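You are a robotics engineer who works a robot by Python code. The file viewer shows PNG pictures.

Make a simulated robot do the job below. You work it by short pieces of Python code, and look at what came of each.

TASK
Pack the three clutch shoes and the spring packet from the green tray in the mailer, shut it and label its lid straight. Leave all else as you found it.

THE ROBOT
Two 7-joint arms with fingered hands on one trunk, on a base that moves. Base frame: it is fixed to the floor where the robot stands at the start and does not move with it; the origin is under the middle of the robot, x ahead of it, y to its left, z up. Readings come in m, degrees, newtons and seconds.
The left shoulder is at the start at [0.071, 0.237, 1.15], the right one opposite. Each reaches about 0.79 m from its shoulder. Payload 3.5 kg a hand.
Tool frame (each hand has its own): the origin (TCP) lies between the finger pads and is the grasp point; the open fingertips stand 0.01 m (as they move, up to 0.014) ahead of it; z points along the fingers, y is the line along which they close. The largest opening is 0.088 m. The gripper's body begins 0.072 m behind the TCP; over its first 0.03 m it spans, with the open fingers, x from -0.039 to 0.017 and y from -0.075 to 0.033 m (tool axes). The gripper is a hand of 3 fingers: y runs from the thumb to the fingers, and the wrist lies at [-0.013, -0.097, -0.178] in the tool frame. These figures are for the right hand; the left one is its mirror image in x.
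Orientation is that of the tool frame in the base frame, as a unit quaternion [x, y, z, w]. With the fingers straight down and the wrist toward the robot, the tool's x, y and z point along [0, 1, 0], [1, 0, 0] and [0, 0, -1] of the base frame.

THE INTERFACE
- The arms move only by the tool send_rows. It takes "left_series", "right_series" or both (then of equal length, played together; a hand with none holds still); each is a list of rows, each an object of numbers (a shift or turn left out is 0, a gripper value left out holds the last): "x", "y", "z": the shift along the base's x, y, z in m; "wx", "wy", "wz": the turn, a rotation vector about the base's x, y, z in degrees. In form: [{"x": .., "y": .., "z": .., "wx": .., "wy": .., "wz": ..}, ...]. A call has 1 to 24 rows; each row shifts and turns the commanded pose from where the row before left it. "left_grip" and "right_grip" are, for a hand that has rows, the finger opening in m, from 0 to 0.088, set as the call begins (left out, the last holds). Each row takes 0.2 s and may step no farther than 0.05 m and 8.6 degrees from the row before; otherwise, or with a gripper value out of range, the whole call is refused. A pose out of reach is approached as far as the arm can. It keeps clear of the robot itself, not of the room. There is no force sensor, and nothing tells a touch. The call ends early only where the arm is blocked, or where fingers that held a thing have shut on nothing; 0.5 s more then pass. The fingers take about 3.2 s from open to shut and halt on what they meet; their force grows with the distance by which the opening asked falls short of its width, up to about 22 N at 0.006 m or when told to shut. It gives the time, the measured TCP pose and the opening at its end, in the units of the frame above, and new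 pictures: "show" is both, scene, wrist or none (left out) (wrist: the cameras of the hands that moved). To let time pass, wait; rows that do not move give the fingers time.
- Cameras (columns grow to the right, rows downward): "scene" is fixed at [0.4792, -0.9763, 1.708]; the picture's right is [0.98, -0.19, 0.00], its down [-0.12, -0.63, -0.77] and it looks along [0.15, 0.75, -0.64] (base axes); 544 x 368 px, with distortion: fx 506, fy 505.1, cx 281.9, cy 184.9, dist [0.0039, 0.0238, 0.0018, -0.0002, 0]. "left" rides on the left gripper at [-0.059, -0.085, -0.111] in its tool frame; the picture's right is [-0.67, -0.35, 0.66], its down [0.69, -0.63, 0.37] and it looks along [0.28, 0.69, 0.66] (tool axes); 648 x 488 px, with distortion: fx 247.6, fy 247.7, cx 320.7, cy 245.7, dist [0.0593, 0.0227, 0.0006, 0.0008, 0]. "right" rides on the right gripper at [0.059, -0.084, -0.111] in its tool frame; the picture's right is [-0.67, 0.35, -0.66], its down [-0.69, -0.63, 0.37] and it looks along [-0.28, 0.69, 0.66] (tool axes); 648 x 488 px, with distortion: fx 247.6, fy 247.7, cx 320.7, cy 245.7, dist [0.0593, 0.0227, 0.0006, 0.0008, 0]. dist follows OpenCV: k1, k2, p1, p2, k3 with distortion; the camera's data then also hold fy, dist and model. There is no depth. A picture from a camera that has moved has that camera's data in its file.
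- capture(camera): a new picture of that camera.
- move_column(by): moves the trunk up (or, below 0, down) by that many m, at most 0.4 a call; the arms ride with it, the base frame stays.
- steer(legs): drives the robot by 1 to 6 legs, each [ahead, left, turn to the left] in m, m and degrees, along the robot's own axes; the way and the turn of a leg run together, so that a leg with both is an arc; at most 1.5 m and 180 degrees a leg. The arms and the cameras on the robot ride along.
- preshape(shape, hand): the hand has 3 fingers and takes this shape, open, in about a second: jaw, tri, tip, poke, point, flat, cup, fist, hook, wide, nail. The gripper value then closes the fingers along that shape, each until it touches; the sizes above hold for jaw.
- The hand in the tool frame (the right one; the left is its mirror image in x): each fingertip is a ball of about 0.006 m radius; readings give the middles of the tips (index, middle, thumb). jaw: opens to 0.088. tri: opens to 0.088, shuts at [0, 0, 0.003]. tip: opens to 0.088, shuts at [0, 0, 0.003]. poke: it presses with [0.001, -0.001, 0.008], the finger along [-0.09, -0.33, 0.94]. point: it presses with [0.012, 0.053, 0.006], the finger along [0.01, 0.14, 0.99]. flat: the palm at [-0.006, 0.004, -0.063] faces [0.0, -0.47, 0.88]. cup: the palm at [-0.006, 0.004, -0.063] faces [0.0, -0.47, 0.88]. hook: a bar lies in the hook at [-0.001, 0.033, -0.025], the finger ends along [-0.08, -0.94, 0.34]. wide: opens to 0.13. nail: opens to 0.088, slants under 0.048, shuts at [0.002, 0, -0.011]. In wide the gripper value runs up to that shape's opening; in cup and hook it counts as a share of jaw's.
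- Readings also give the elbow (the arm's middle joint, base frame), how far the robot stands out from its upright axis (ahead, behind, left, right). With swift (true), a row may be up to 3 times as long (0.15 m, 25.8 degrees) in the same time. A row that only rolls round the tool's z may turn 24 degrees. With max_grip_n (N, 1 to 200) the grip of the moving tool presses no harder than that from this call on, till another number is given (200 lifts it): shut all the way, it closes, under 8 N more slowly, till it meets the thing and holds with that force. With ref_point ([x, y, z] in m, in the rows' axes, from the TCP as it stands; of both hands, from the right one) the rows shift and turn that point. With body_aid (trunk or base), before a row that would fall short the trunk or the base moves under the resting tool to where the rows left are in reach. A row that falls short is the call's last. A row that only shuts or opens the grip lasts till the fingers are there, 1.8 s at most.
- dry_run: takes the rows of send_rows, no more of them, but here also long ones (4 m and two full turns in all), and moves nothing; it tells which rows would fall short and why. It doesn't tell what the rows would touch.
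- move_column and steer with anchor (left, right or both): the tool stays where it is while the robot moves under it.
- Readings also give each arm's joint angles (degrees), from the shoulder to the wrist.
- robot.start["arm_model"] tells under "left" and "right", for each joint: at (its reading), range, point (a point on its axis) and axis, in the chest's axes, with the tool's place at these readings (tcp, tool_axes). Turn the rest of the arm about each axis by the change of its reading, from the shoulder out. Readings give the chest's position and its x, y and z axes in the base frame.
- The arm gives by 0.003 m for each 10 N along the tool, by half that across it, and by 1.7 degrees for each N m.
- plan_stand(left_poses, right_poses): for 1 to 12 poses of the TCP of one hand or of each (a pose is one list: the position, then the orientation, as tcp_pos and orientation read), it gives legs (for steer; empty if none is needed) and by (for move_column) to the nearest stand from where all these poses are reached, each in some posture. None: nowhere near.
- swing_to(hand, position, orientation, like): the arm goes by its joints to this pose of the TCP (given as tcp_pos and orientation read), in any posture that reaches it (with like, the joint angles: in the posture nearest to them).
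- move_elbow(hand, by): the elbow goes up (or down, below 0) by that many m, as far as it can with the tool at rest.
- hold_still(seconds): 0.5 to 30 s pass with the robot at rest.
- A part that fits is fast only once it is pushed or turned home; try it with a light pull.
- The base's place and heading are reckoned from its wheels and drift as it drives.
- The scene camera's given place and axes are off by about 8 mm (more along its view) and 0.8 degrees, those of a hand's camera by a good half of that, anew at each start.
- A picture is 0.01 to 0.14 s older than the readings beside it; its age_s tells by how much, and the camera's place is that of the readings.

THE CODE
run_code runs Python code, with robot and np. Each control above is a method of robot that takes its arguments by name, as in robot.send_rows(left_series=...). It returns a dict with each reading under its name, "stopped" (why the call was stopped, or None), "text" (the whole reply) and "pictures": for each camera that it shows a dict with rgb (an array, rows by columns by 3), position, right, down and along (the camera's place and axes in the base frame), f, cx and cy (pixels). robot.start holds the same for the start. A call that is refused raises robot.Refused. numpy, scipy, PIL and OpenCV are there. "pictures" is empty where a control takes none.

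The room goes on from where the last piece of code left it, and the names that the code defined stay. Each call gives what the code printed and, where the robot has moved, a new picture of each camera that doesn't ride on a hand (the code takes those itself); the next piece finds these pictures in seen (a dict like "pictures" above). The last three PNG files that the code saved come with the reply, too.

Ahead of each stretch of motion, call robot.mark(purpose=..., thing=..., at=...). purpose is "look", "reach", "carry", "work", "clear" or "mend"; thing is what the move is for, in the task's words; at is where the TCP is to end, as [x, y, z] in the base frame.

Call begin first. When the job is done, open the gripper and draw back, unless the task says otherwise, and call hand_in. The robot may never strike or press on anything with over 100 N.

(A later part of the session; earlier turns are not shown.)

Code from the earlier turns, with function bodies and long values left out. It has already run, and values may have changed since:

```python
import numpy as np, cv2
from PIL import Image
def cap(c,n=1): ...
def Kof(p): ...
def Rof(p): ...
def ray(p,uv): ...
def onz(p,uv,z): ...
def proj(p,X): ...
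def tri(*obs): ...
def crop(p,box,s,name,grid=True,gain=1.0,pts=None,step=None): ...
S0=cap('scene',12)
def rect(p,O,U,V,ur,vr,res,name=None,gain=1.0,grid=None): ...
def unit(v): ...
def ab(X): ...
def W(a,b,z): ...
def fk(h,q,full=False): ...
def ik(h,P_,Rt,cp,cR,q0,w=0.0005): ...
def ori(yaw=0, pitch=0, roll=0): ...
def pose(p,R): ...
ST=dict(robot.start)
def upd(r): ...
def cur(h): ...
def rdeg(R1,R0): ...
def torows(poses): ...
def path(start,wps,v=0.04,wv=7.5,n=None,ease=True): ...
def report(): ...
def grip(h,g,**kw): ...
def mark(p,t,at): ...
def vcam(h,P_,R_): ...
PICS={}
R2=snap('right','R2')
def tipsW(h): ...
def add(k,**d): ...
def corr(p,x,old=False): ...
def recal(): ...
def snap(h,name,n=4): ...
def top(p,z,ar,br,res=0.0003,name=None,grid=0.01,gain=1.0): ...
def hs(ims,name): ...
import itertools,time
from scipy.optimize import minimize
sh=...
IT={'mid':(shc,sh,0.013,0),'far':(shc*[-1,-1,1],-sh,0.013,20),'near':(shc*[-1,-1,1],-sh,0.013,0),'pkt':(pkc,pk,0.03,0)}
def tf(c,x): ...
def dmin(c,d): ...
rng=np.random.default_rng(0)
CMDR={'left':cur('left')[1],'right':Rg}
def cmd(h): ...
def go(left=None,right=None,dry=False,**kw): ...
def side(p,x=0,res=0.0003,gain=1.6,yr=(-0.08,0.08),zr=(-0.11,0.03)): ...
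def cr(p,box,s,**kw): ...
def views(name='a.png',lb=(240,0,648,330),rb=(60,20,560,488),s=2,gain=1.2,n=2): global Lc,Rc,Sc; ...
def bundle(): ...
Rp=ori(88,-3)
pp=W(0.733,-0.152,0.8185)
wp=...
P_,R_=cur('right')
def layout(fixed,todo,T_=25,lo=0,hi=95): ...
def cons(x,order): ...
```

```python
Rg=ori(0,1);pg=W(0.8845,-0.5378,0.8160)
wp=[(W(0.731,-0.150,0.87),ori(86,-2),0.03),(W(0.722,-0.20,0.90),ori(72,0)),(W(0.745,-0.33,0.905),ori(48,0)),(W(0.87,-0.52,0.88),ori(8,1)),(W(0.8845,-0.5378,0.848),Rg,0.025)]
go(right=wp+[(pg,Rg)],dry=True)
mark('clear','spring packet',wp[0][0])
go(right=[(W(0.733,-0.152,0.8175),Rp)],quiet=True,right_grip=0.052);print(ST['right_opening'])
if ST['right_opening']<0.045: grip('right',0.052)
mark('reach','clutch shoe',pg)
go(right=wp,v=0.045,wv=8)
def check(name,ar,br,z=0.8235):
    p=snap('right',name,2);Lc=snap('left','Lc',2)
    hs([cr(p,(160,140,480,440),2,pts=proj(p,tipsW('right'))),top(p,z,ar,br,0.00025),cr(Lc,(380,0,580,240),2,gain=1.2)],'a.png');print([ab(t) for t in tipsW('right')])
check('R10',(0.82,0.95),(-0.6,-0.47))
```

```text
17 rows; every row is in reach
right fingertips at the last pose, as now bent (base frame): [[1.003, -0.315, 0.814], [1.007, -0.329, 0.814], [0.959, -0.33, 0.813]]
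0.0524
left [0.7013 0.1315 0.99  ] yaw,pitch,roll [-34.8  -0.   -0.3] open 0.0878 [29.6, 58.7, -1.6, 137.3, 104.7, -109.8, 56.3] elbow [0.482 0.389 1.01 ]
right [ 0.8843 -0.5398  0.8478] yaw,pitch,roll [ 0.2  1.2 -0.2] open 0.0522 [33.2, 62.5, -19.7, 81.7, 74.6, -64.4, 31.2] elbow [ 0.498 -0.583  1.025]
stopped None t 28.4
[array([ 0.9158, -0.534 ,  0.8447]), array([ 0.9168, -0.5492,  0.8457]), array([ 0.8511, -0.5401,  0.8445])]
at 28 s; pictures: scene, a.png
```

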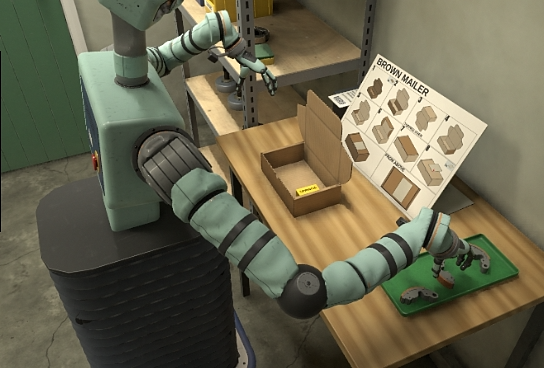

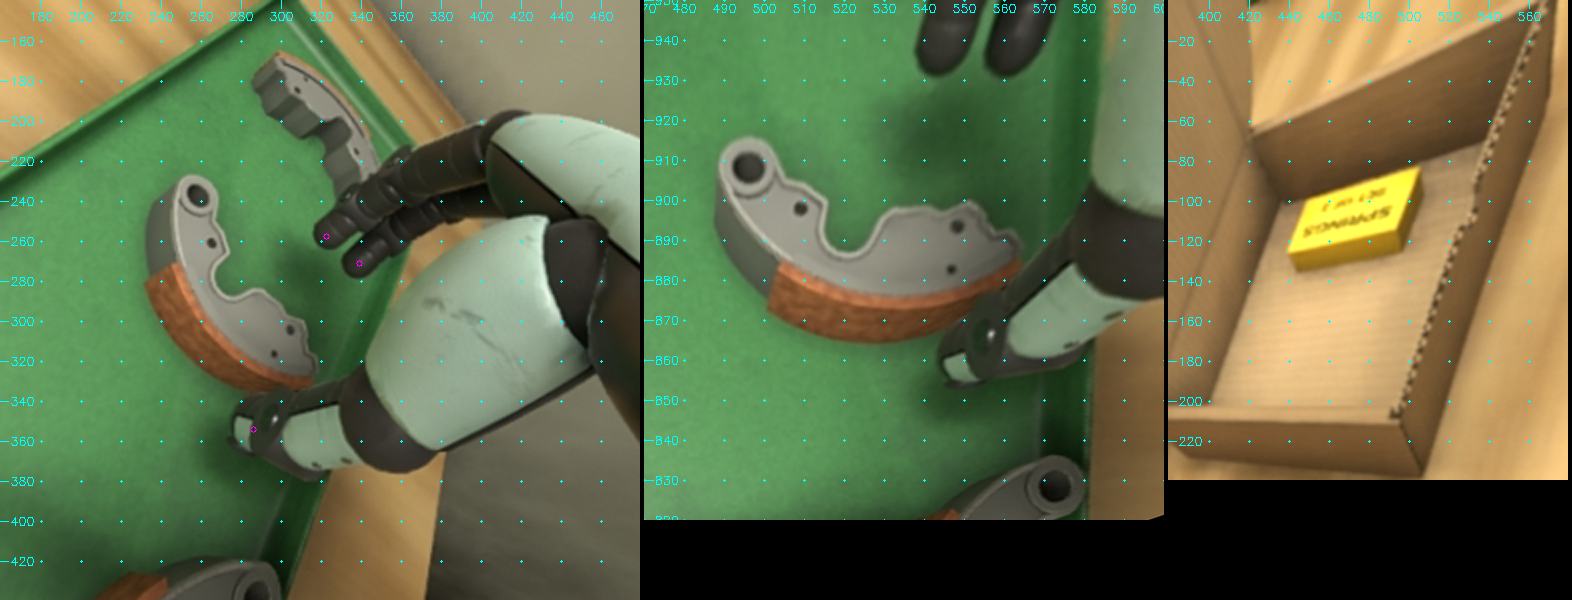

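```python
pg=W(0.885,-0.5375,0.8152)
go(right=[(pg,Rg,0.02)],quiet=True,right_grip=0.042)
grip('right',0.0,max_grip_n=20);report()
R7=snap('right','R7',2)
Rp=ori(22,0);pp=W(0.714,-0.099,0.8165)
mark('carry','clutch shoe',pp)
go(right=[(W(0.882,-0.535,0.845),Rg,0.02)]);print(ST['right_fingertips'])
R8=snap('right','R8',2)
hs([cr(p,(210,170,440,400),3,gain=1.3) for p in (R7,R8)],'a.png')
wp=[(W(0.85,-0.50,0.885),ori(4,1),0.035),(W(0.735,-0.30,0.905),ori(16,0)),(W(0.719,-0.14,0.90),Rp),(W(0.717,-0.099,0.865),Rp,0.03),(pp,Rp,0.02)]
go(right=wp,dry=True);
```

```text
opening 0.02 [[0.0048, 0.015, 0.0033], [-0.0088, 0.0153, 0.0025], [0.0001, -0.0173, 0.002]] None
left [0.7012 0.1315 0.99  ] yaw,pitch,roll [-34.8  -0.1  -0.3] open 0.0878 [29.6, 58.7, -1.6, 137.3, 104.7, -109.8, 56.2] elbow [0.482 0.389 1.01 ]
right [ 0.8845 -0.5373  0.8151] yaw,pitch,roll [-0.1  1.1 -0.1] open 0.02 [32.2, 59.4, -20.8, 78.7, 70.9, -60.5, 29.3] elbow [ 0.497 -0.576  1.011]
stopped None t 30.9
left [0.7014 0.1315 0.9899] yaw,pitch,roll [-34.8  -0.   -0.3] open 0.0878 [29.6, 58.7, -1.6, 137.3, 104.7, -109.8, 56.2] elbow [0.482 0.389 1.01 ]
right [ 0.8805 -0.5363  0.845 ] yaw,pitch,roll [-0.1  1.1 -0.3] open 0.0178 [32.5, 62.7, -19.8, 83.0, 73.5, -64.5, 32.9] elbow [ 0.492 -0.584  1.028]
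stopped None t 32.0
[[0.0069, 0.0159, 0.0035], [-0.0088, 0.0153, 0.0025], [0.0001, -0.0173, 0.002]]
17 rows; every row is in reach
right fingertips at the last pose, as now bent (base frame): [[0.726, 0.079, 0.813], [0.736, 0.066, 0.813], [0.704, 0.054, 0.814]]
at 32 s; pictures: scene, a.png
```

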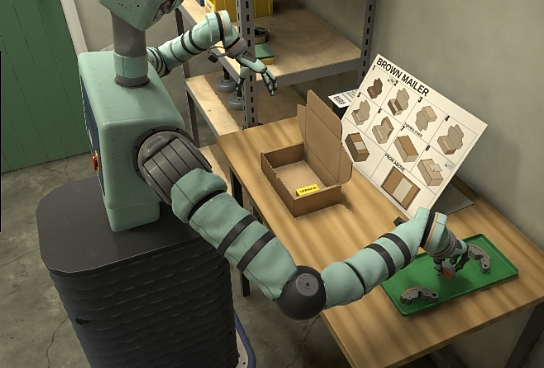

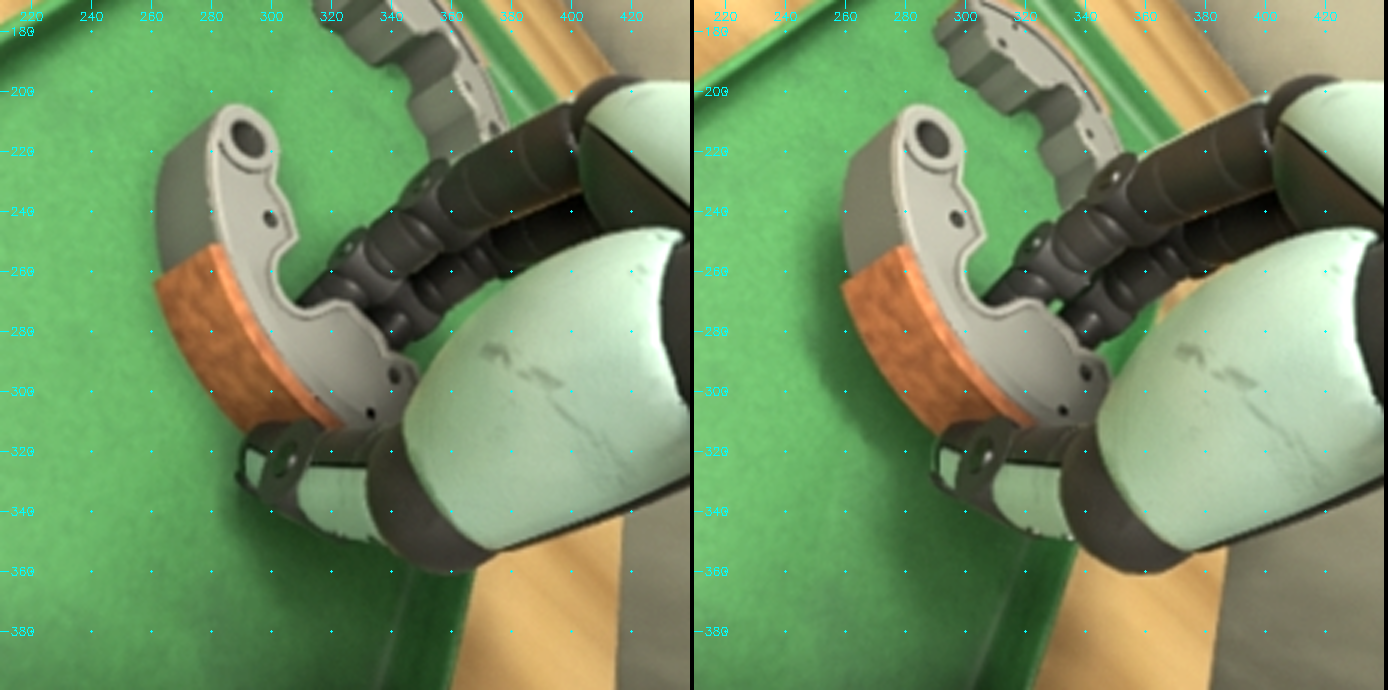

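```python
go(right=wp);views();print(ST['right_fingertips'])
```

```text
left [0.7007 0.1334 0.9904] yaw,pitch,roll [-34.8  -0.1  -0.3] open 0.0878 [29.5, 58.6, -1.6, 137.3, 104.6, -109.8, 56.2] elbow [0.482 0.388 1.01 ]
right [ 0.7134 -0.0978  0.8154] yaw,pitch,roll [22. -0.  0.] open 0.0187 [47.1, 28.9, -60.4, 118.4, 49.2, -103.3, 91.7] elbow [ 0.572 -0.424  0.943]
stopped None t 35.9
[[0.0069, 0.0159, 0.0035], [-0.009, 0.015, 0.0029], [0.001, -0.0173, 0.0019]]
at 36 s; pictures: scene, a.png
```

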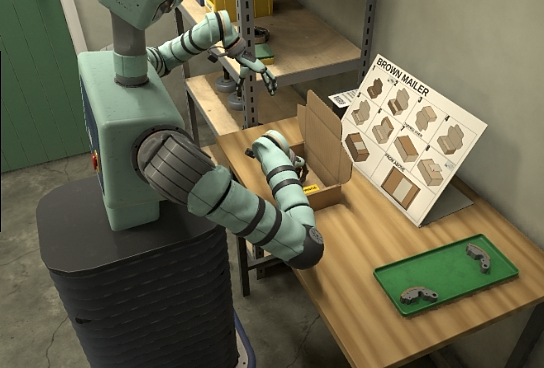

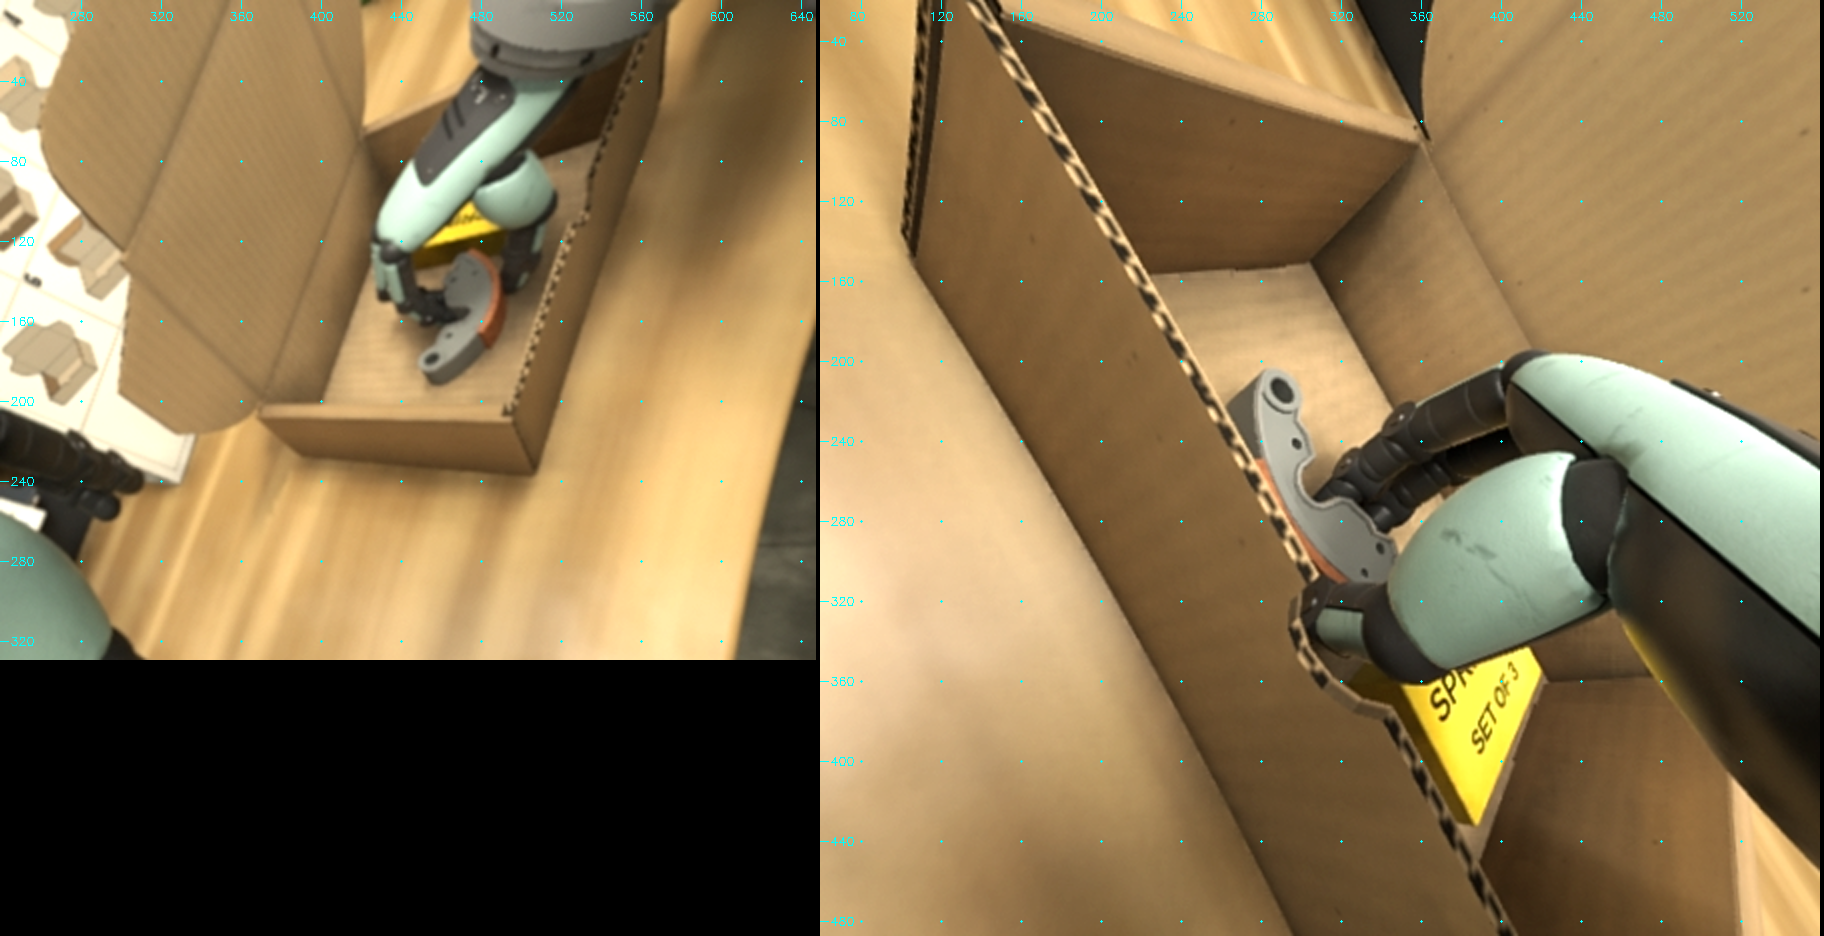

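```python
Rg=ori(9,2);pg=W(1.0003,-0.5088,0.8155)
wp=[(W(0.718,-0.099,0.868),Rp,0.03),(W(0.722,-0.15,0.90),Rp),(W(0.74,-0.30,0.90),ori(18,0)),(W(0.86,-0.46,0.895),ori(12,2)),(W(0.985,-0.507,0.875),Rg),(W(1.0003,-0.5088,0.848),Rg,0.025)]
go(right=wp+[(pg,Rg)],dry=True)
mark('clear','clutch shoe',wp[0][0])
grip('right',0.040)
mark('reach','clutch shoe',pg)
go(right=wp,v=0.045,wv=8)
check('R11',(0.94,1.06),(-0.58,-0.45))
```

```text
19 rows; every row is in reach
right fingertips at the last pose, as now bent (base frame): [[1.101, -0.258, 0.813], [1.107, -0.273, 0.813], [1.073, -0.276, 0.813]]
opening 0.0393 [[0.0046, 0.0265, 0.0022], [-0.0089, 0.0265, 0.0024], [0.0, -0.0263, 0.0027]] None
left [0.7004 0.1315 0.9898] yaw,pitch,roll [-34.8  -0.1  -0.3] open 0.0878 [29.5, 58.7, -1.6, 137.4, 104.6, -109.8, 56.2] elbow [0.481 0.391 1.01 ]
right [ 0.9999 -0.5078  0.8491] yaw,pitch,roll [9.2 2.  0.1] open 0.0393 [60.9, 44.5, -24.9, 37.7, 81.0, -60.1, -2.9] elbow [ 0.618 -0.484  1.049]
stopped None t 42.3
[array([ 1.0254, -0.4991,  0.8478]), array([ 1.0275, -0.5124,  0.8476]), array([ 0.974 , -0.512 ,  0.8455])]
at 42 s; pictures: scene, a.png
```

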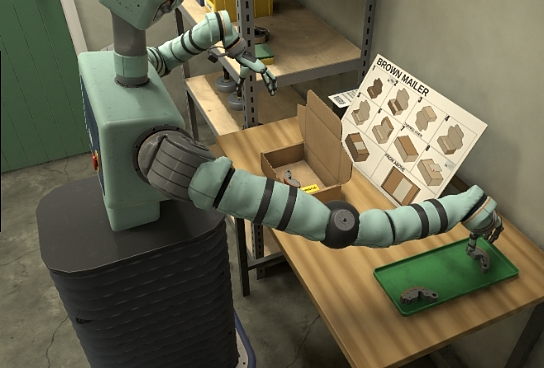

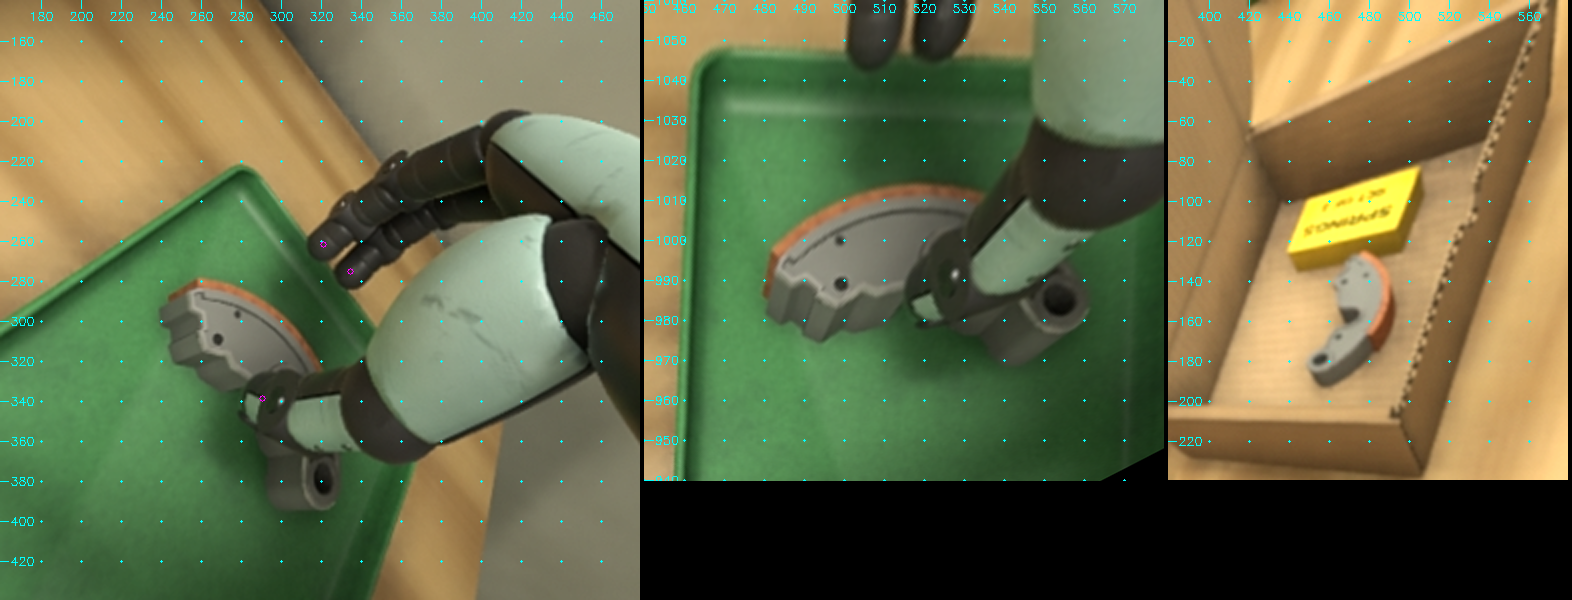

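```python
go(right=[(W(1.0003,-0.5085,0.8152),Rg,0.02)],quiet=True)
grip('right',0.0,max_grip_n=20);report()
R7=snap('right','R7',2);Lc=snap('left','Lc',2)
def boxtop(p,plans,z=0.823):
    im=top(p,z,(0.66,0.80),(-0.21,0.01),0.0003,grid=0.02,gain=1.2)
    for a_,b_,y in plans:
        x=[a_,b_,np.radians(y)/30];px=lambda q:np.c_[(0.01-q[:,1])/.0003,(0.8-q[:,0])/.0003].astype(np.int32)
        cv2.polylines(im,[px(tf(-sh,x))],True,(255,0,255),1)
        for c in px(tf(np.array([(.022,.005),(.022,-.009),(.029,.005),(.029,-.009),(-.023,0)]),x)): cv2.circle(im,tuple(map(int,c)),24,(0,0,255),1)
    return im
def inhand(p):
    P_,R_=p['tcp'];im=rect(p,P_-R_[:,2]*0.008,-R_[:,0],-R_[:,1],(-0.06,0.06),(-0.05,0.05),0.0003,None,1.3,0.02)
    cv2.polylines(im,[np.c_[(0.06+sh[:,1])/.0003,(0.05+sh[:,0])/.0003].astype(np.int32)],True,(255,0,255),1);return im
hs([cr(R7,(210,170,440,400),2,gain=1.3),inhand(R7),boxtop(Lc,[(0.757,-0.096,60),(0.754,-0.046,64)])],'a.png')
Rp=ori(60,0);pp=W(0.757,-0.096,0.8165)
wp=[(W(0.997,-0.507,0.845),Rg,0.02),(W(0.95,-0.49,0.885),ori(14,1),0.035),(W(0.84,-0.43,0.90),ori(27,0)),(W(0.738,-0.30,0.905),ori(43,0)),(W(0.738,-0.14,0.90),ori(58,0)),(W(0.753,-0.098,0.865),Rp,0.03),(pp,Rp,0.02)]
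go(right=wp,dry=True);
```

```text
opening 0.018 [[0.0038, 0.0148, 0.0026], [-0.0085, 0.015, 0.0029], [-0.0001, -0.016, 0.0015]] None
left [0.7006 0.1315 0.9898] yaw,pitch,roll [-34.8  -0.1  -0.3] open 0.0878 [29.5, 58.7, -1.5, 137.4, 104.7, -109.8, 56.3] elbow [0.481 0.391 1.01 ]
right [ 1.0006 -0.509   0.8175] yaw,pitch,roll [9.3 2.1 0.2] open 0.018 [61.7, 41.0, -24.0, 29.3, 81.2, -55.1, -11.1] elbow [ 0.624 -0.47   1.043]
stopped None t 45.7
20 rows; every row is in reach
right fingertips at the last pose, as now bent (base frame): [[0.76, 0.092, 0.814], [0.772, 0.089, 0.814], [0.754, 0.062, 0.815]]
at 46 s; pictures: scene, a.png
```

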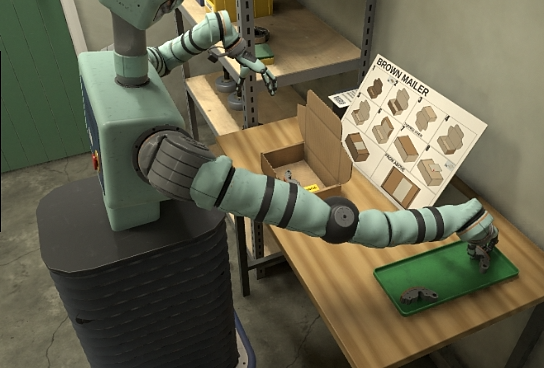

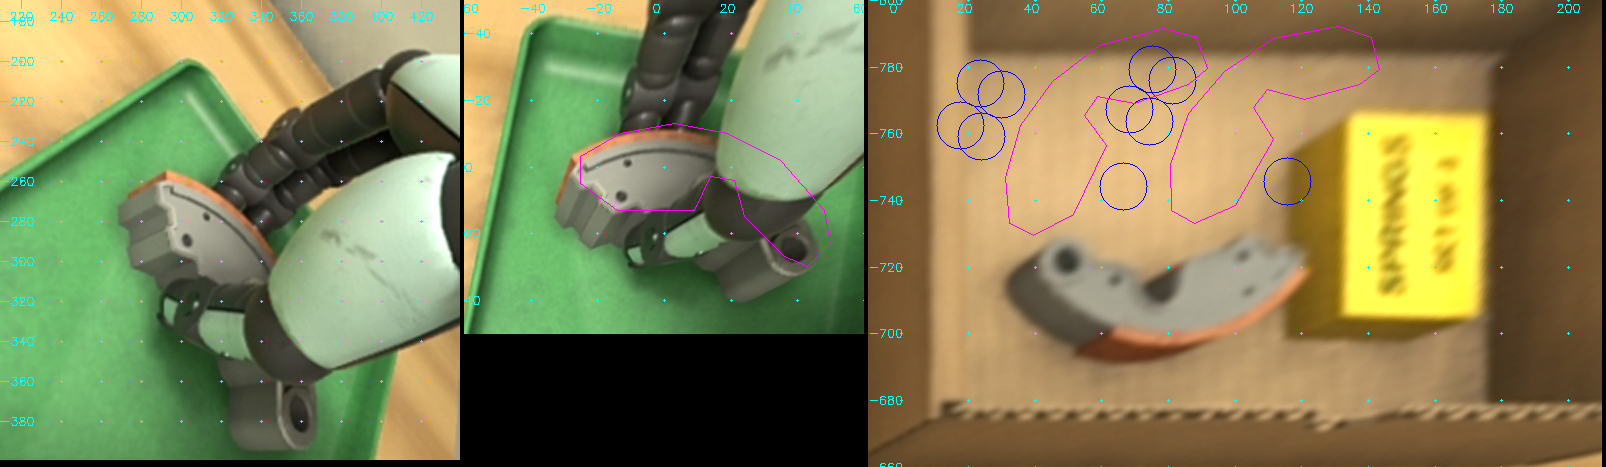

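```python
Rp=ori(60,2);pp=W(0.758,-0.0975,0.8180)
wp=wp[:-2]+[(W(0.753,-0.099,0.865),Rp,0.03),(pp,Rp,0.02)]
mark('carry','clutch shoe',pp)
go(right=wp);views();print(ST['right_fingertips'])
```

```text
left [0.6996 0.1325 0.9906] yaw,pitch,roll [-34.8  -0.1  -0.3] open 0.0878 [29.7, 58.8, -1.5, 137.4, 104.9, -109.8, 56.4] elbow [0.486 0.389 1.012]
right [ 0.7583 -0.0968  0.8177] yaw,pitch,roll [59.9  2.2 -0. ] open 0.0186 [45.8, 31.1, -47.4, 105.8, 67.5, -75.5, 26.2] elbow [ 0.573 -0.44   0.947]
stopped None t 50.7
[[0.0052, 0.0155, 0.0031], [-0.0105, 0.0145, 0.0029], [-0.0004, -0.0177, 0.0026]]
at 51 s; pictures: scene, a.png
```

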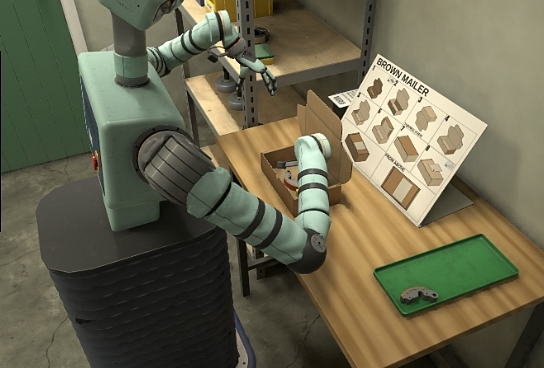

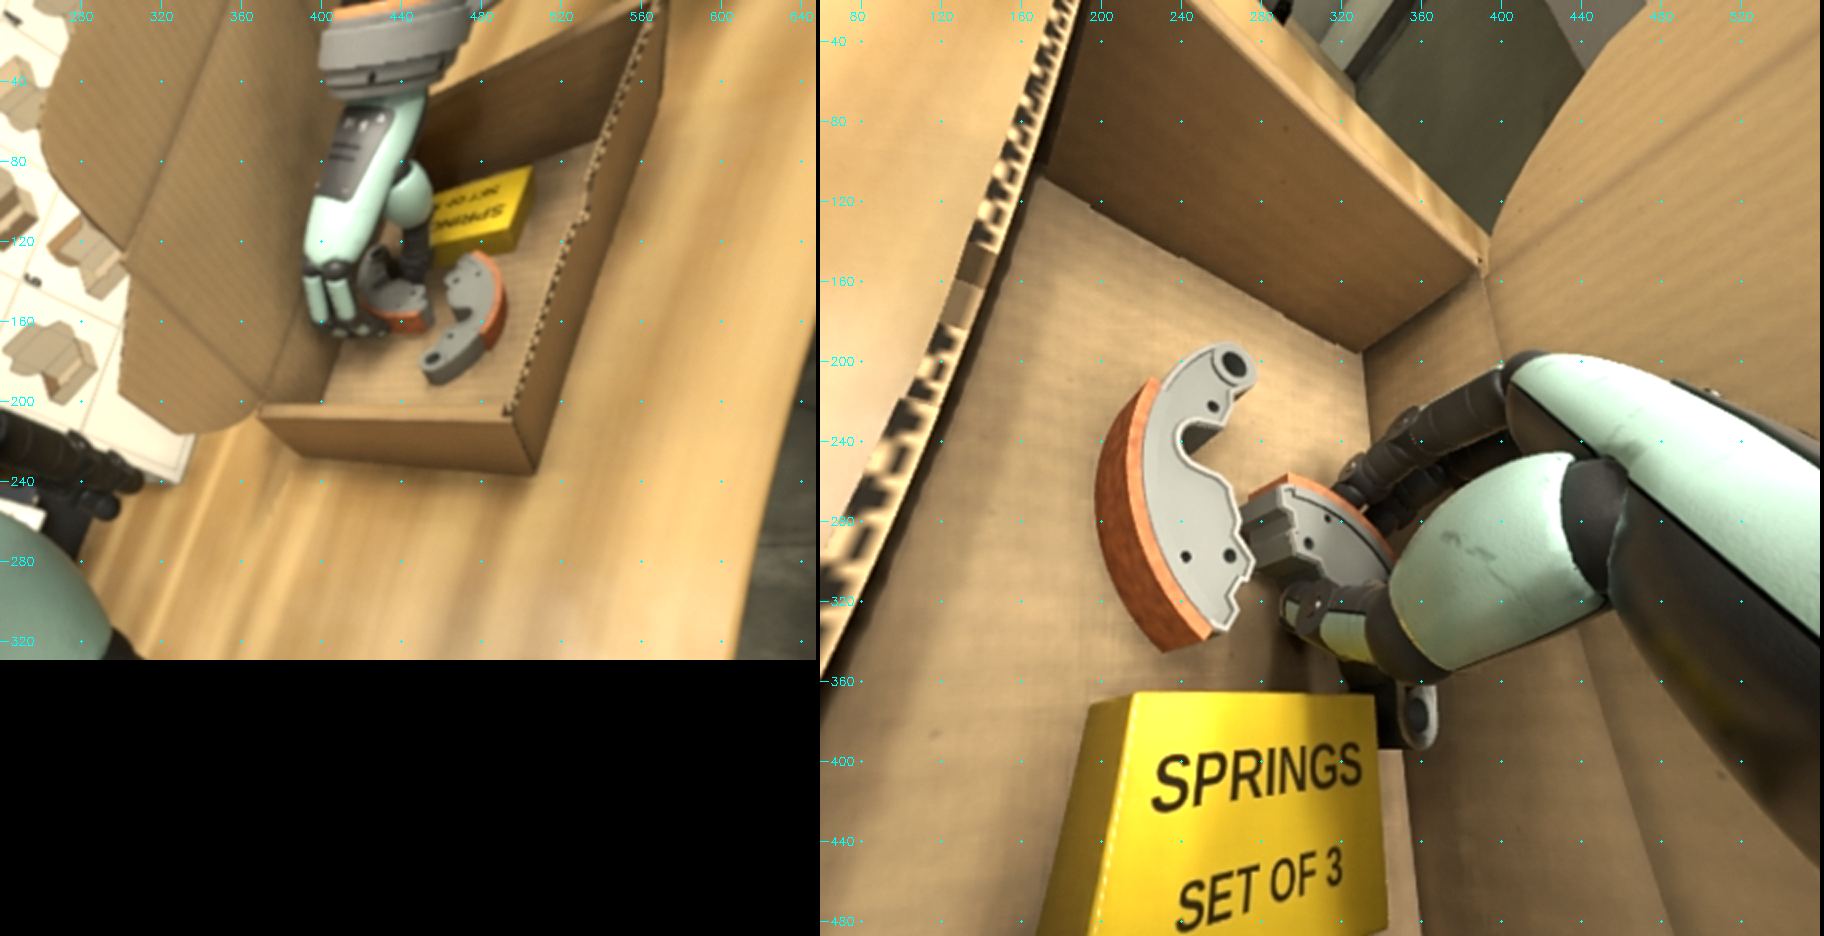

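```python
Rg=ori(86,1);pg=W(0.7885,-0.547,0.8155)
wp=[(W(0.753,-0.099,0.868),Rp,0.03),(W(0.737,-0.15,0.90),ori(62,2)),(W(0.737,-0.30,0.90),ori(70,1)),(W(0.782,-0.53,0.875),ori(84,1)),(W(0.7885,-0.547,0.848),Rg,0.025)]
go(right=wp+[(pg,Rg)],dry=True);
```

```text
16 rows; every row is in reach
right fingertips at the last pose, as now bent (base frame): [[0.884, -0.342, 0.812], [0.899, -0.339, 0.813], [0.895, -0.372, 0.813]]
at 51 s; pictures: scene
```

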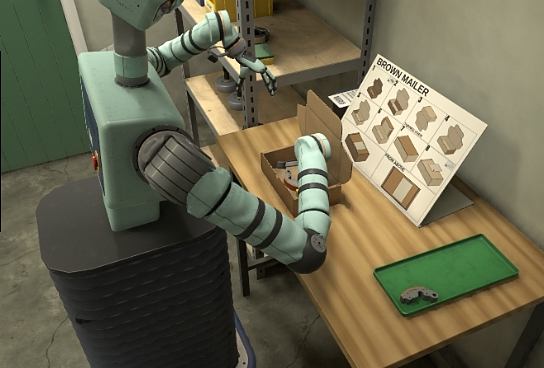

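```python
mark('clear','clutch shoe',wp[0][0])
grip('right',0.038)
mark('reach','clutch shoe',pg)
go(right=wp,v=0.045,wv=8)
check('R12',(0.73,0.85),(-0.61,-0.49))
Image.fromarray(boxtop(PICS['Lc'],[(0.757,-0.047,64)])).save('b.png')
```

```text
opening 0.0379 [[0.0049, 0.0236, 0.0037], [-0.0089, 0.0251, 0.003], [-0.0002, -0.0266, 0.0029]] None
left [0.7    0.1314 0.9895] yaw,pitch,roll [-34.8  -0.   -0.3] open 0.0878 [29.7, 58.8, -1.6, 137.4, 104.8, -109.8, 56.3] elbow [0.486 0.389 1.012]
right [ 0.7884 -0.5461  0.8491] yaw,pitch,roll [85.7  0.9  0.2] open 0.0381 [38.4, 64.5, -19.9, 60.3, 141.1, -110.9, -57.4] elbow [ 0.512 -0.581  1.044]
stopped None t 56.3
[array([ 0.7852, -0.5222,  0.8458]), array([ 0.7991, -0.5217,  0.8465]), array([ 0.7866, -0.5726,  0.8458])]
at 56 s; pictures: scene, a.png, b.png
```

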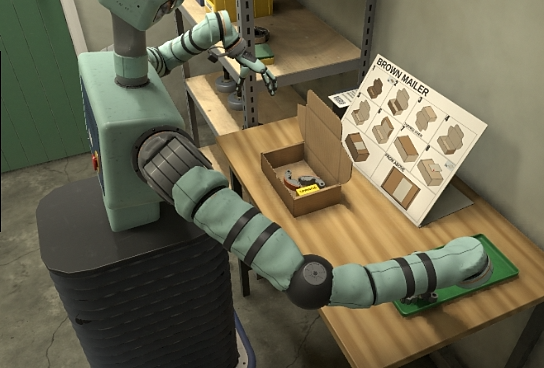

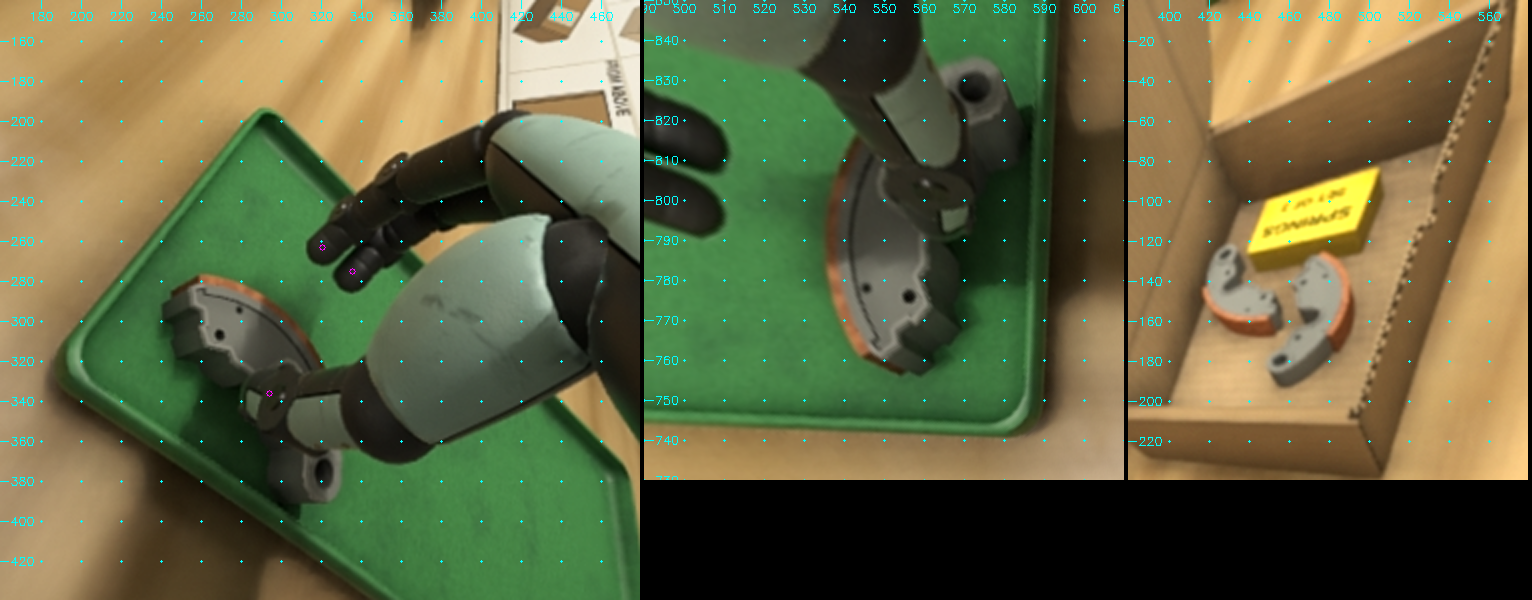

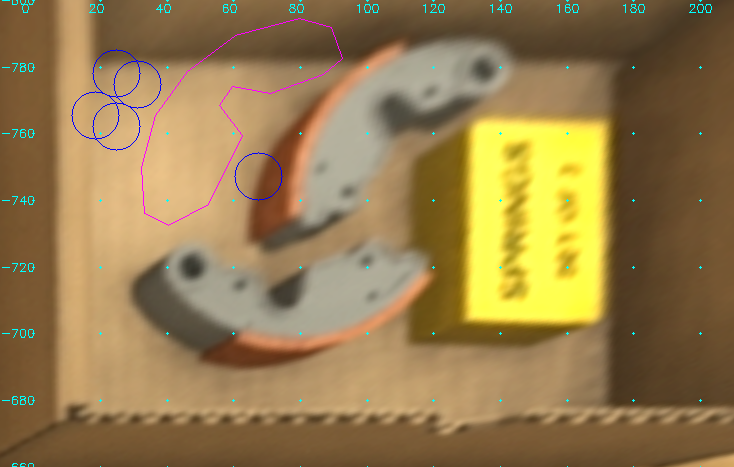

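```python
go(right=[(W(0.7878,-0.5482,0.8150),Rg,0.02)],quiet=True)
grip('right',0.0,max_grip_n=20);report()
R7=snap('right','R7',2)
hs([cr(R7,(210,170,440,400),2,gain=1.3),inhand(R7)],'b.png')
Rp=ori(63,2);pp=W(0.758,-0.0475,cur('right')[0][2]+0.0007)
wp=[(W(0.787,-0.546,0.845),Rg,0.02),(W(0.775,-0.50,0.885),ori(83,1),0.035),(W(0.738,-0.30,0.905),ori(74,1)),(W(0.738,-0.09,0.90),ori(64,2)),(W(0.753,-0.050,0.865),Rp,0.03),(pp,Rp,0.02)]
go(right=wp,dry=True);
```

```text
opening 0.0194 [[0.0038, 0.0145, 0.0026], [-0.009, 0.0163, 0.003], [0.0, -0.016, 0.0022]] None
left [0.6999 0.1314 0.9895] yaw,pitch,roll [-34.8  -0.   -0.3] open 0.0878 [29.7, 58.8, -1.6, 137.4, 104.8, -109.8, 56.3] elbow [0.486 0.389 1.012]
right [ 0.7884 -0.5478  0.8159] yaw,pitch,roll [85.7  0.9  0.2] open 0.0194 [38.1, 60.9, -19.9, 55.4, 137.5, -109.5, -62.3] elbow [ 0.517 -0.573  1.032]
stopped None t 59.0
19 rows; every row is in reach
right fingertips at the last pose, as now bent (base frame): [[0.749, 0.14, 0.814], [0.762, 0.138, 0.814], [0.745, 0.109, 0.814]]
at 59 s; pictures: scene, b.png
```

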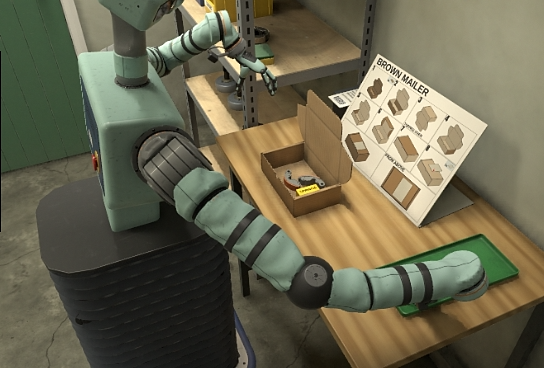

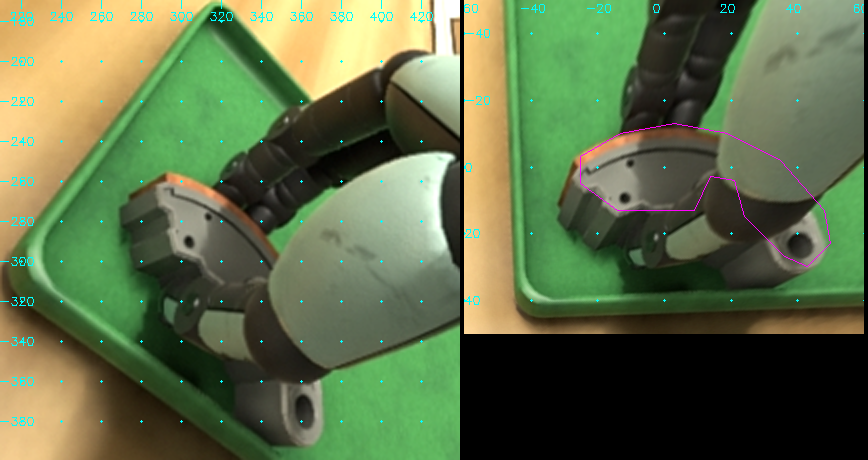

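```python
mark('carry','clutch shoe',pp)
go(right=wp);views();print(ST['right_fingertips']);PICS['R13']=Rc;PICS['L13']=Lc
```

```text
left [0.7008 0.1333 0.9901] yaw,pitch,roll [-34.8  -0.1  -0.3] open 0.0878 [29.7, 58.8, -1.5, 137.4, 104.8, -109.8, 56.3] elbow [0.486 0.389 1.012]
right [ 0.7612 -0.0479  0.8163] yaw,pitch,roll [62.7  2.  -0.1] open 0.0192 [51.1, 24.6, -51.7, 99.1, 66.5, -74.1, 26.3] elbow [ 0.594 -0.402  0.951]
stopped None t 63.7
[[0.0052, 0.0155, 0.0027], [-0.009, 0.0163, 0.003], [0.0004, -0.0173, 0.0024]]
at 64 s; pictures: scene, a.png
```

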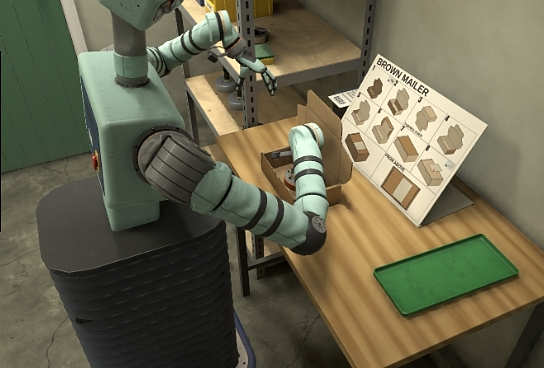

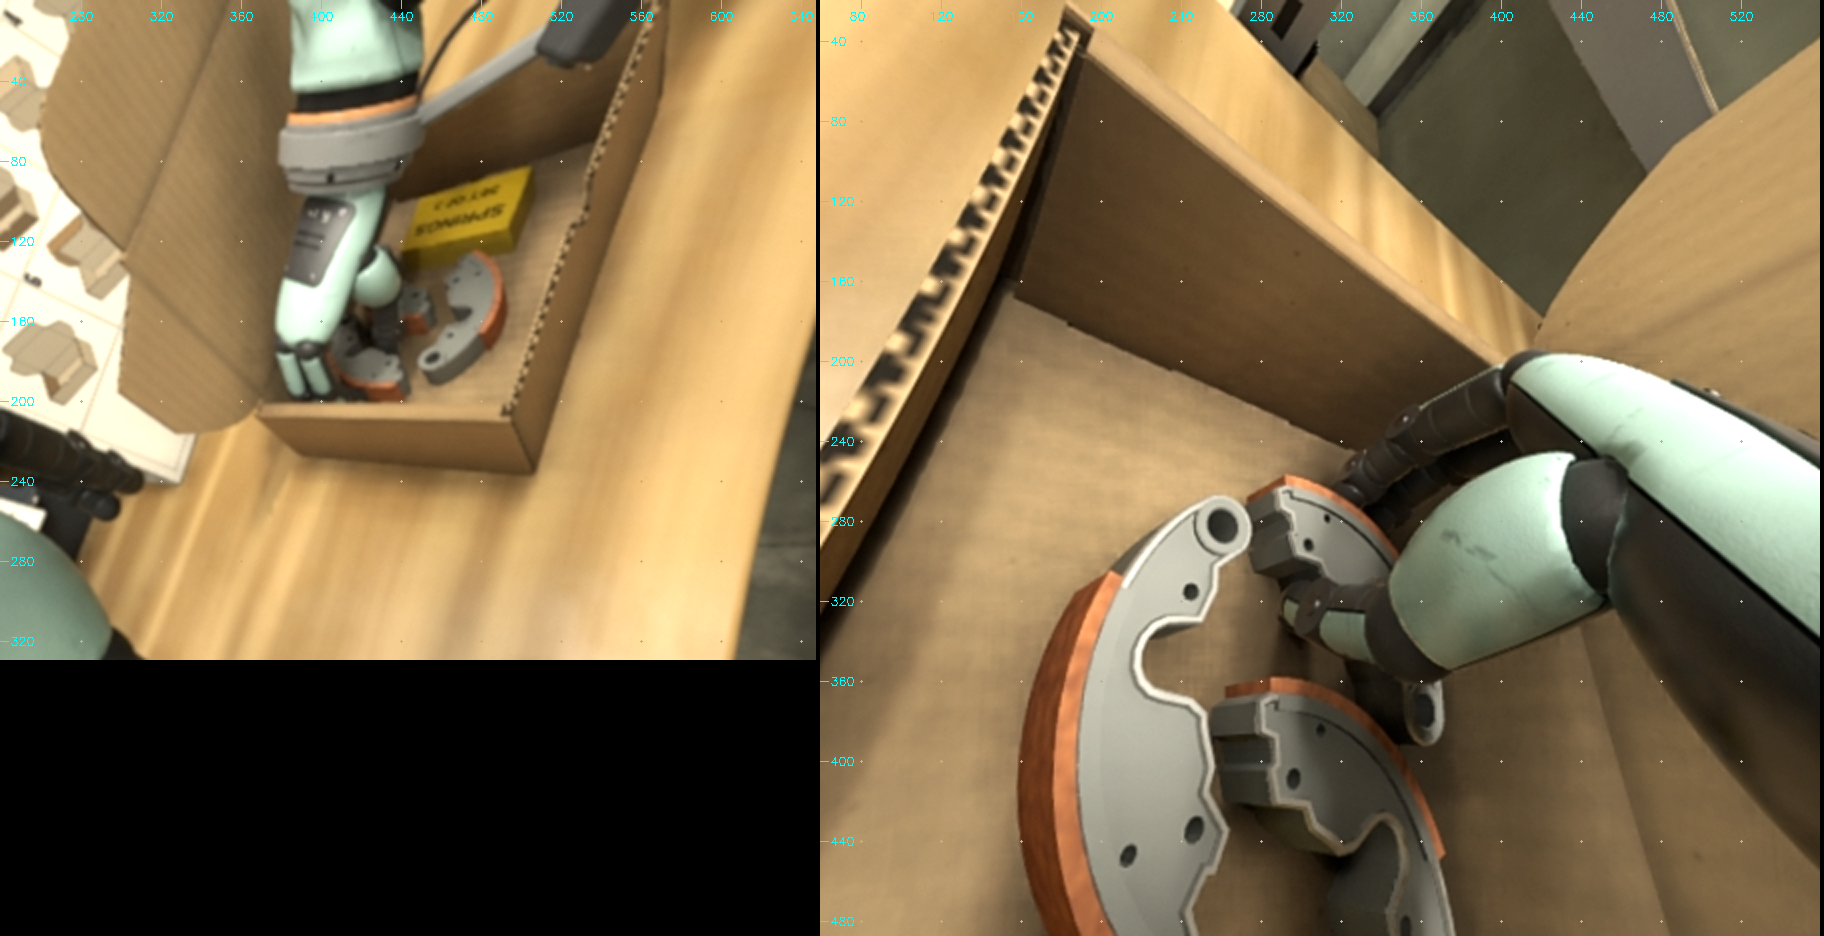

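```python
IDX={'right':np.array([0.005,0.049,0.002]),'left':np.array([-0.005,0.0495,0.002])}
MID={'right':np.array([-0.002,0.0495,0.0025]),'left':np.array([0.002,0.05,0.0025])}
def at(off,p,R,v=None): return (p-R@off,R) if v is None else (p-R@off,R,v)
def dust(h,phi,r=0.040,z=0.95,off=0.0085,lid=0.797):
    s=-1 if h=='right' else 1;f=np.radians(phi);c=-0.195 if h=='right' else -0.003
    return W(lid-r*np.sin(f)+off*np.cos(f),c+s*(r*np.cos(f)+off*np.sin(f)),z)
def tuck(al,th,r=0.038,off=0.0085,b=-0.099,H=(0.797,0.865)):
    a1=np.radians(al);a2=np.radians(al+th)
    return W(H[0]-0.129*np.sin(a1)-r*np.sin(a2)+off*np.cos(a2),b,H[1]+0.129*np.cos(a1)+r*np.cos(a2)+off*np.sin(a2))
cp=np.array(ST['chest position']);cR=np.array(ST['chest axes']).T
tests=[('right','dust0',at(IDX['right'],dust('right',0),ori(10,10))),('right','dust120',at(IDX['right'],dust('right',120),ori(25,15))),
('right','sup',at(MID['right'],W(0.786,-0.14,0.975),ori(25,40))),
('left','sup',at(MID['left'],W(0.786,-0.04,0.975),ori(-25,35))),('left','dust0',at(IDX['left'],dust('left',0),ori(-10,10))),('left','dust120',at(IDX['left'],dust('left',120),ori(-25,15))),
('left','tuck0',at(MID['left'],tuck(0,0,b=-0.08),ori(-10,15))),('left','tuck60',at(MID['left'],tuck(65,108,b=-0.08),ori(-10,45))),('left','shut',at(MID['left'],W(0.68,-0.1,0.872),ori(-20,10))),
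('left','label',(W(0.985,0.15,0.874),ori(0,62))),('left','label2',(W(0.685,-0.12,0.885),ori(0,62)))]
for dz in (0,0.1,0.18):
    for h,n,(P_,R_) in tests:
        q,e,el=ik(h,P_,R_,cp+[0,0,dz],cR,np.array([40,50,-25,120,85,-100,70.]));print(dz,h,n,q.round(0),round(e,4),ab(el).round(2))
```

```text
0 right dust0 [  38.   46.  -29.  136.   64. -112.   88.] 0.0 [ 0.53 -0.52  0.97]
0 right dust120 [  17.   -4.   -7.  142.   51. -124.   35.] 0.0002 [ 0.43 -0.3   0.85]
0 right sup [ 25.  38. -40. 138.   9. -70.  68.] 0.0 [ 0.48 -0.49  0.91]
0 left sup [ 28.  38. -38. 139.  21. -77.  67.] 0.0 [0.49 0.31 0.92]
0 left dust0 [  40.   43.  -30.  135.   63. -115.   89.] 0.0 [0.54 0.32 0.96]
0 left dust120 [  30.   35.  -28.  142.   56. -107.   69.] 0.0 [0.5  0.29 0.92]
0 left tuck0 [  65.   27.  -43.  129.   77. -142.  119.] 0.0 [0.64 0.21 1.02]
0 left tuck60 [  30.   29.  -87.  129.  -24. -112.  117.] 0.0 [0.48 0.25 0.89]
0 left shut [  34.   23.  -61.  139.   39. -125.   99.] 0.0 [0.51 0.22 0.89]
0 left label [ 36.  36. -37.  77. -63. -40. 129.] 0.0001 [0.53 0.29 0.93]
0 left label2 [  42.   15.  -89.  111.  -21. -130.  132.] 0.0 [0.54 0.17 0.89]
0.1 right dust0 [ 26.  43. -35. 128.  40. -92.  76.] 0.0 [ 0.48 -0.51  1.03]
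0.1 right dust120 [ 20.  43. -39. 133.  32. -78.  63.] 0.0 [ 0.45 -0.52  1.02]
0.1 right sup [ 15.  35. -45. 124. -13. -48.  69.] 0.0 [ 0.43 -0.48  0.99]
0.1 left sup [ 18.  36. -44. 127.  -1. -55.  65.] 0.0 [0.43 0.3  0.99]
0.1 left dust0 [ 28.  41. -37. 127.  39. -94.  77.] 0.0 [0.49 0.32 1.03]
0.1 left dust120 [ 23.  42. -41. 133.  32. -80.  64.] 0.0 [0.46 0.32 1.02]
0.1 left tuck0 [  55.   30.  -55.  126.   50. -120.  108.] 0.0 [0.6  0.23 1.07]
0.1 left tuck60 [ 22.  27. -86. 109. -39. -96. 125.] 0.0 [0.44 0.25 0.97]
0.1 left shut [ 25.  27. -67. 125.  14. -97.  89.] 0.0 [0.46 0.25 0.98]
0.1 left label [ 42.  28. -51.  49. -79. -52. 162.] 0.0 [0.55 0.24 1.03]
0.1 left label2 [  31.   12.  -87.   90.  -39. -114.  138.] 0.0 [0.48 0.17 0.96]
0.18 right dust0 [ 21.  41. -41. 117.  25. -75.  73.] 0.0 [ 0.46 -0.51  1.09]
0.18 right dust120 [ 15.  41. -44. 121.  18. -61.  58.] 0.0 [ 0.43 -0.51  1.09]
0.18 right sup [ 25.  40. -63. 110. -36. -49. 103.] 0.0 [ 0.47 -0.5   1.09]
0.18 left sup [  9.  29. -41. 113. -16. -37.  59.] 0.0 [0.39 0.27 1.05]
0.18 left dust0 [ 23.  39. -43. 117.  24. -77.  74.] 0.0 [0.46 0.31 1.09]
0.18 left dust120 [ 17.  39. -45. 121.  17. -63.  59.] 0.0 [0.43 0.32 1.08]
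0.18 left tuck0 [  41.   26.  -56.  119.   29. -104.   95.] 0.0 [0.55 0.23 1.1 ]
0.18 left tuck60 [ 16.  21. -83.  89. -52. -86. 134.] 0.0 [0.41 0.23 1.03]
0.18 left shut [ 21.  26. -70. 111.   1. -79.  88.] 0.0 [0.44 0.25 1.05]
0.18 left label [ 43.  18. -48.  31. -89. -52. 170.] 0.0286 [0.56 0.19 1.09]
0.18 left label2 [  35.    5.  -99.   67.  -24. -123.  162.] 0.0 [0.49 0.13 1.05]
at 64 s; pictures: none, as the robot has not moved
```

```python
mark('clear','clutch shoe',cur('right')[0]+[0,0,0.09])
grip('right',0.036)
upd(robot.move_column(by=0.09));report()
for h in ('left','right'): CMDR[h]=cur(h)[1]
cp=np.array(ST['chest position']);cR=np.array(ST['chest axes']).T;print(ab(cp),cR)
views()
```

```text
opening 0.0353 [[0.0055, 0.0243, 0.0026], [-0.0091, 0.0243, 0.0038], [0.0008, -0.0253, 0.0031]] None
left [0.7006 0.1329 1.079 ] yaw,pitch,roll [-34.8   0.1  -0.3] open 0.0878 [42.5, 82.7, -32.4, 132.4, 95.8, -72.1, 47.1] elbow [0.451 0.426 1.235]
right [ 0.7583 -0.0481  0.9051] yaw,pitch,roll [63.1  2.2  0. ] open 0.0353 [53.6, 26.2, -59.6, 92.5, 69.7, -63.8, 23.3] elbow [ 0.59  -0.402  1.078]
stopped None t 66.8
[ 0.2919 -0.0938  1.2393] [[ 0.9718 -0.2295  0.0542]
 [ 0.2291  0.9733  0.0138]
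 [-0.0559 -0.001   0.9984]]
at 67 s; pictures: scene, a.png
```

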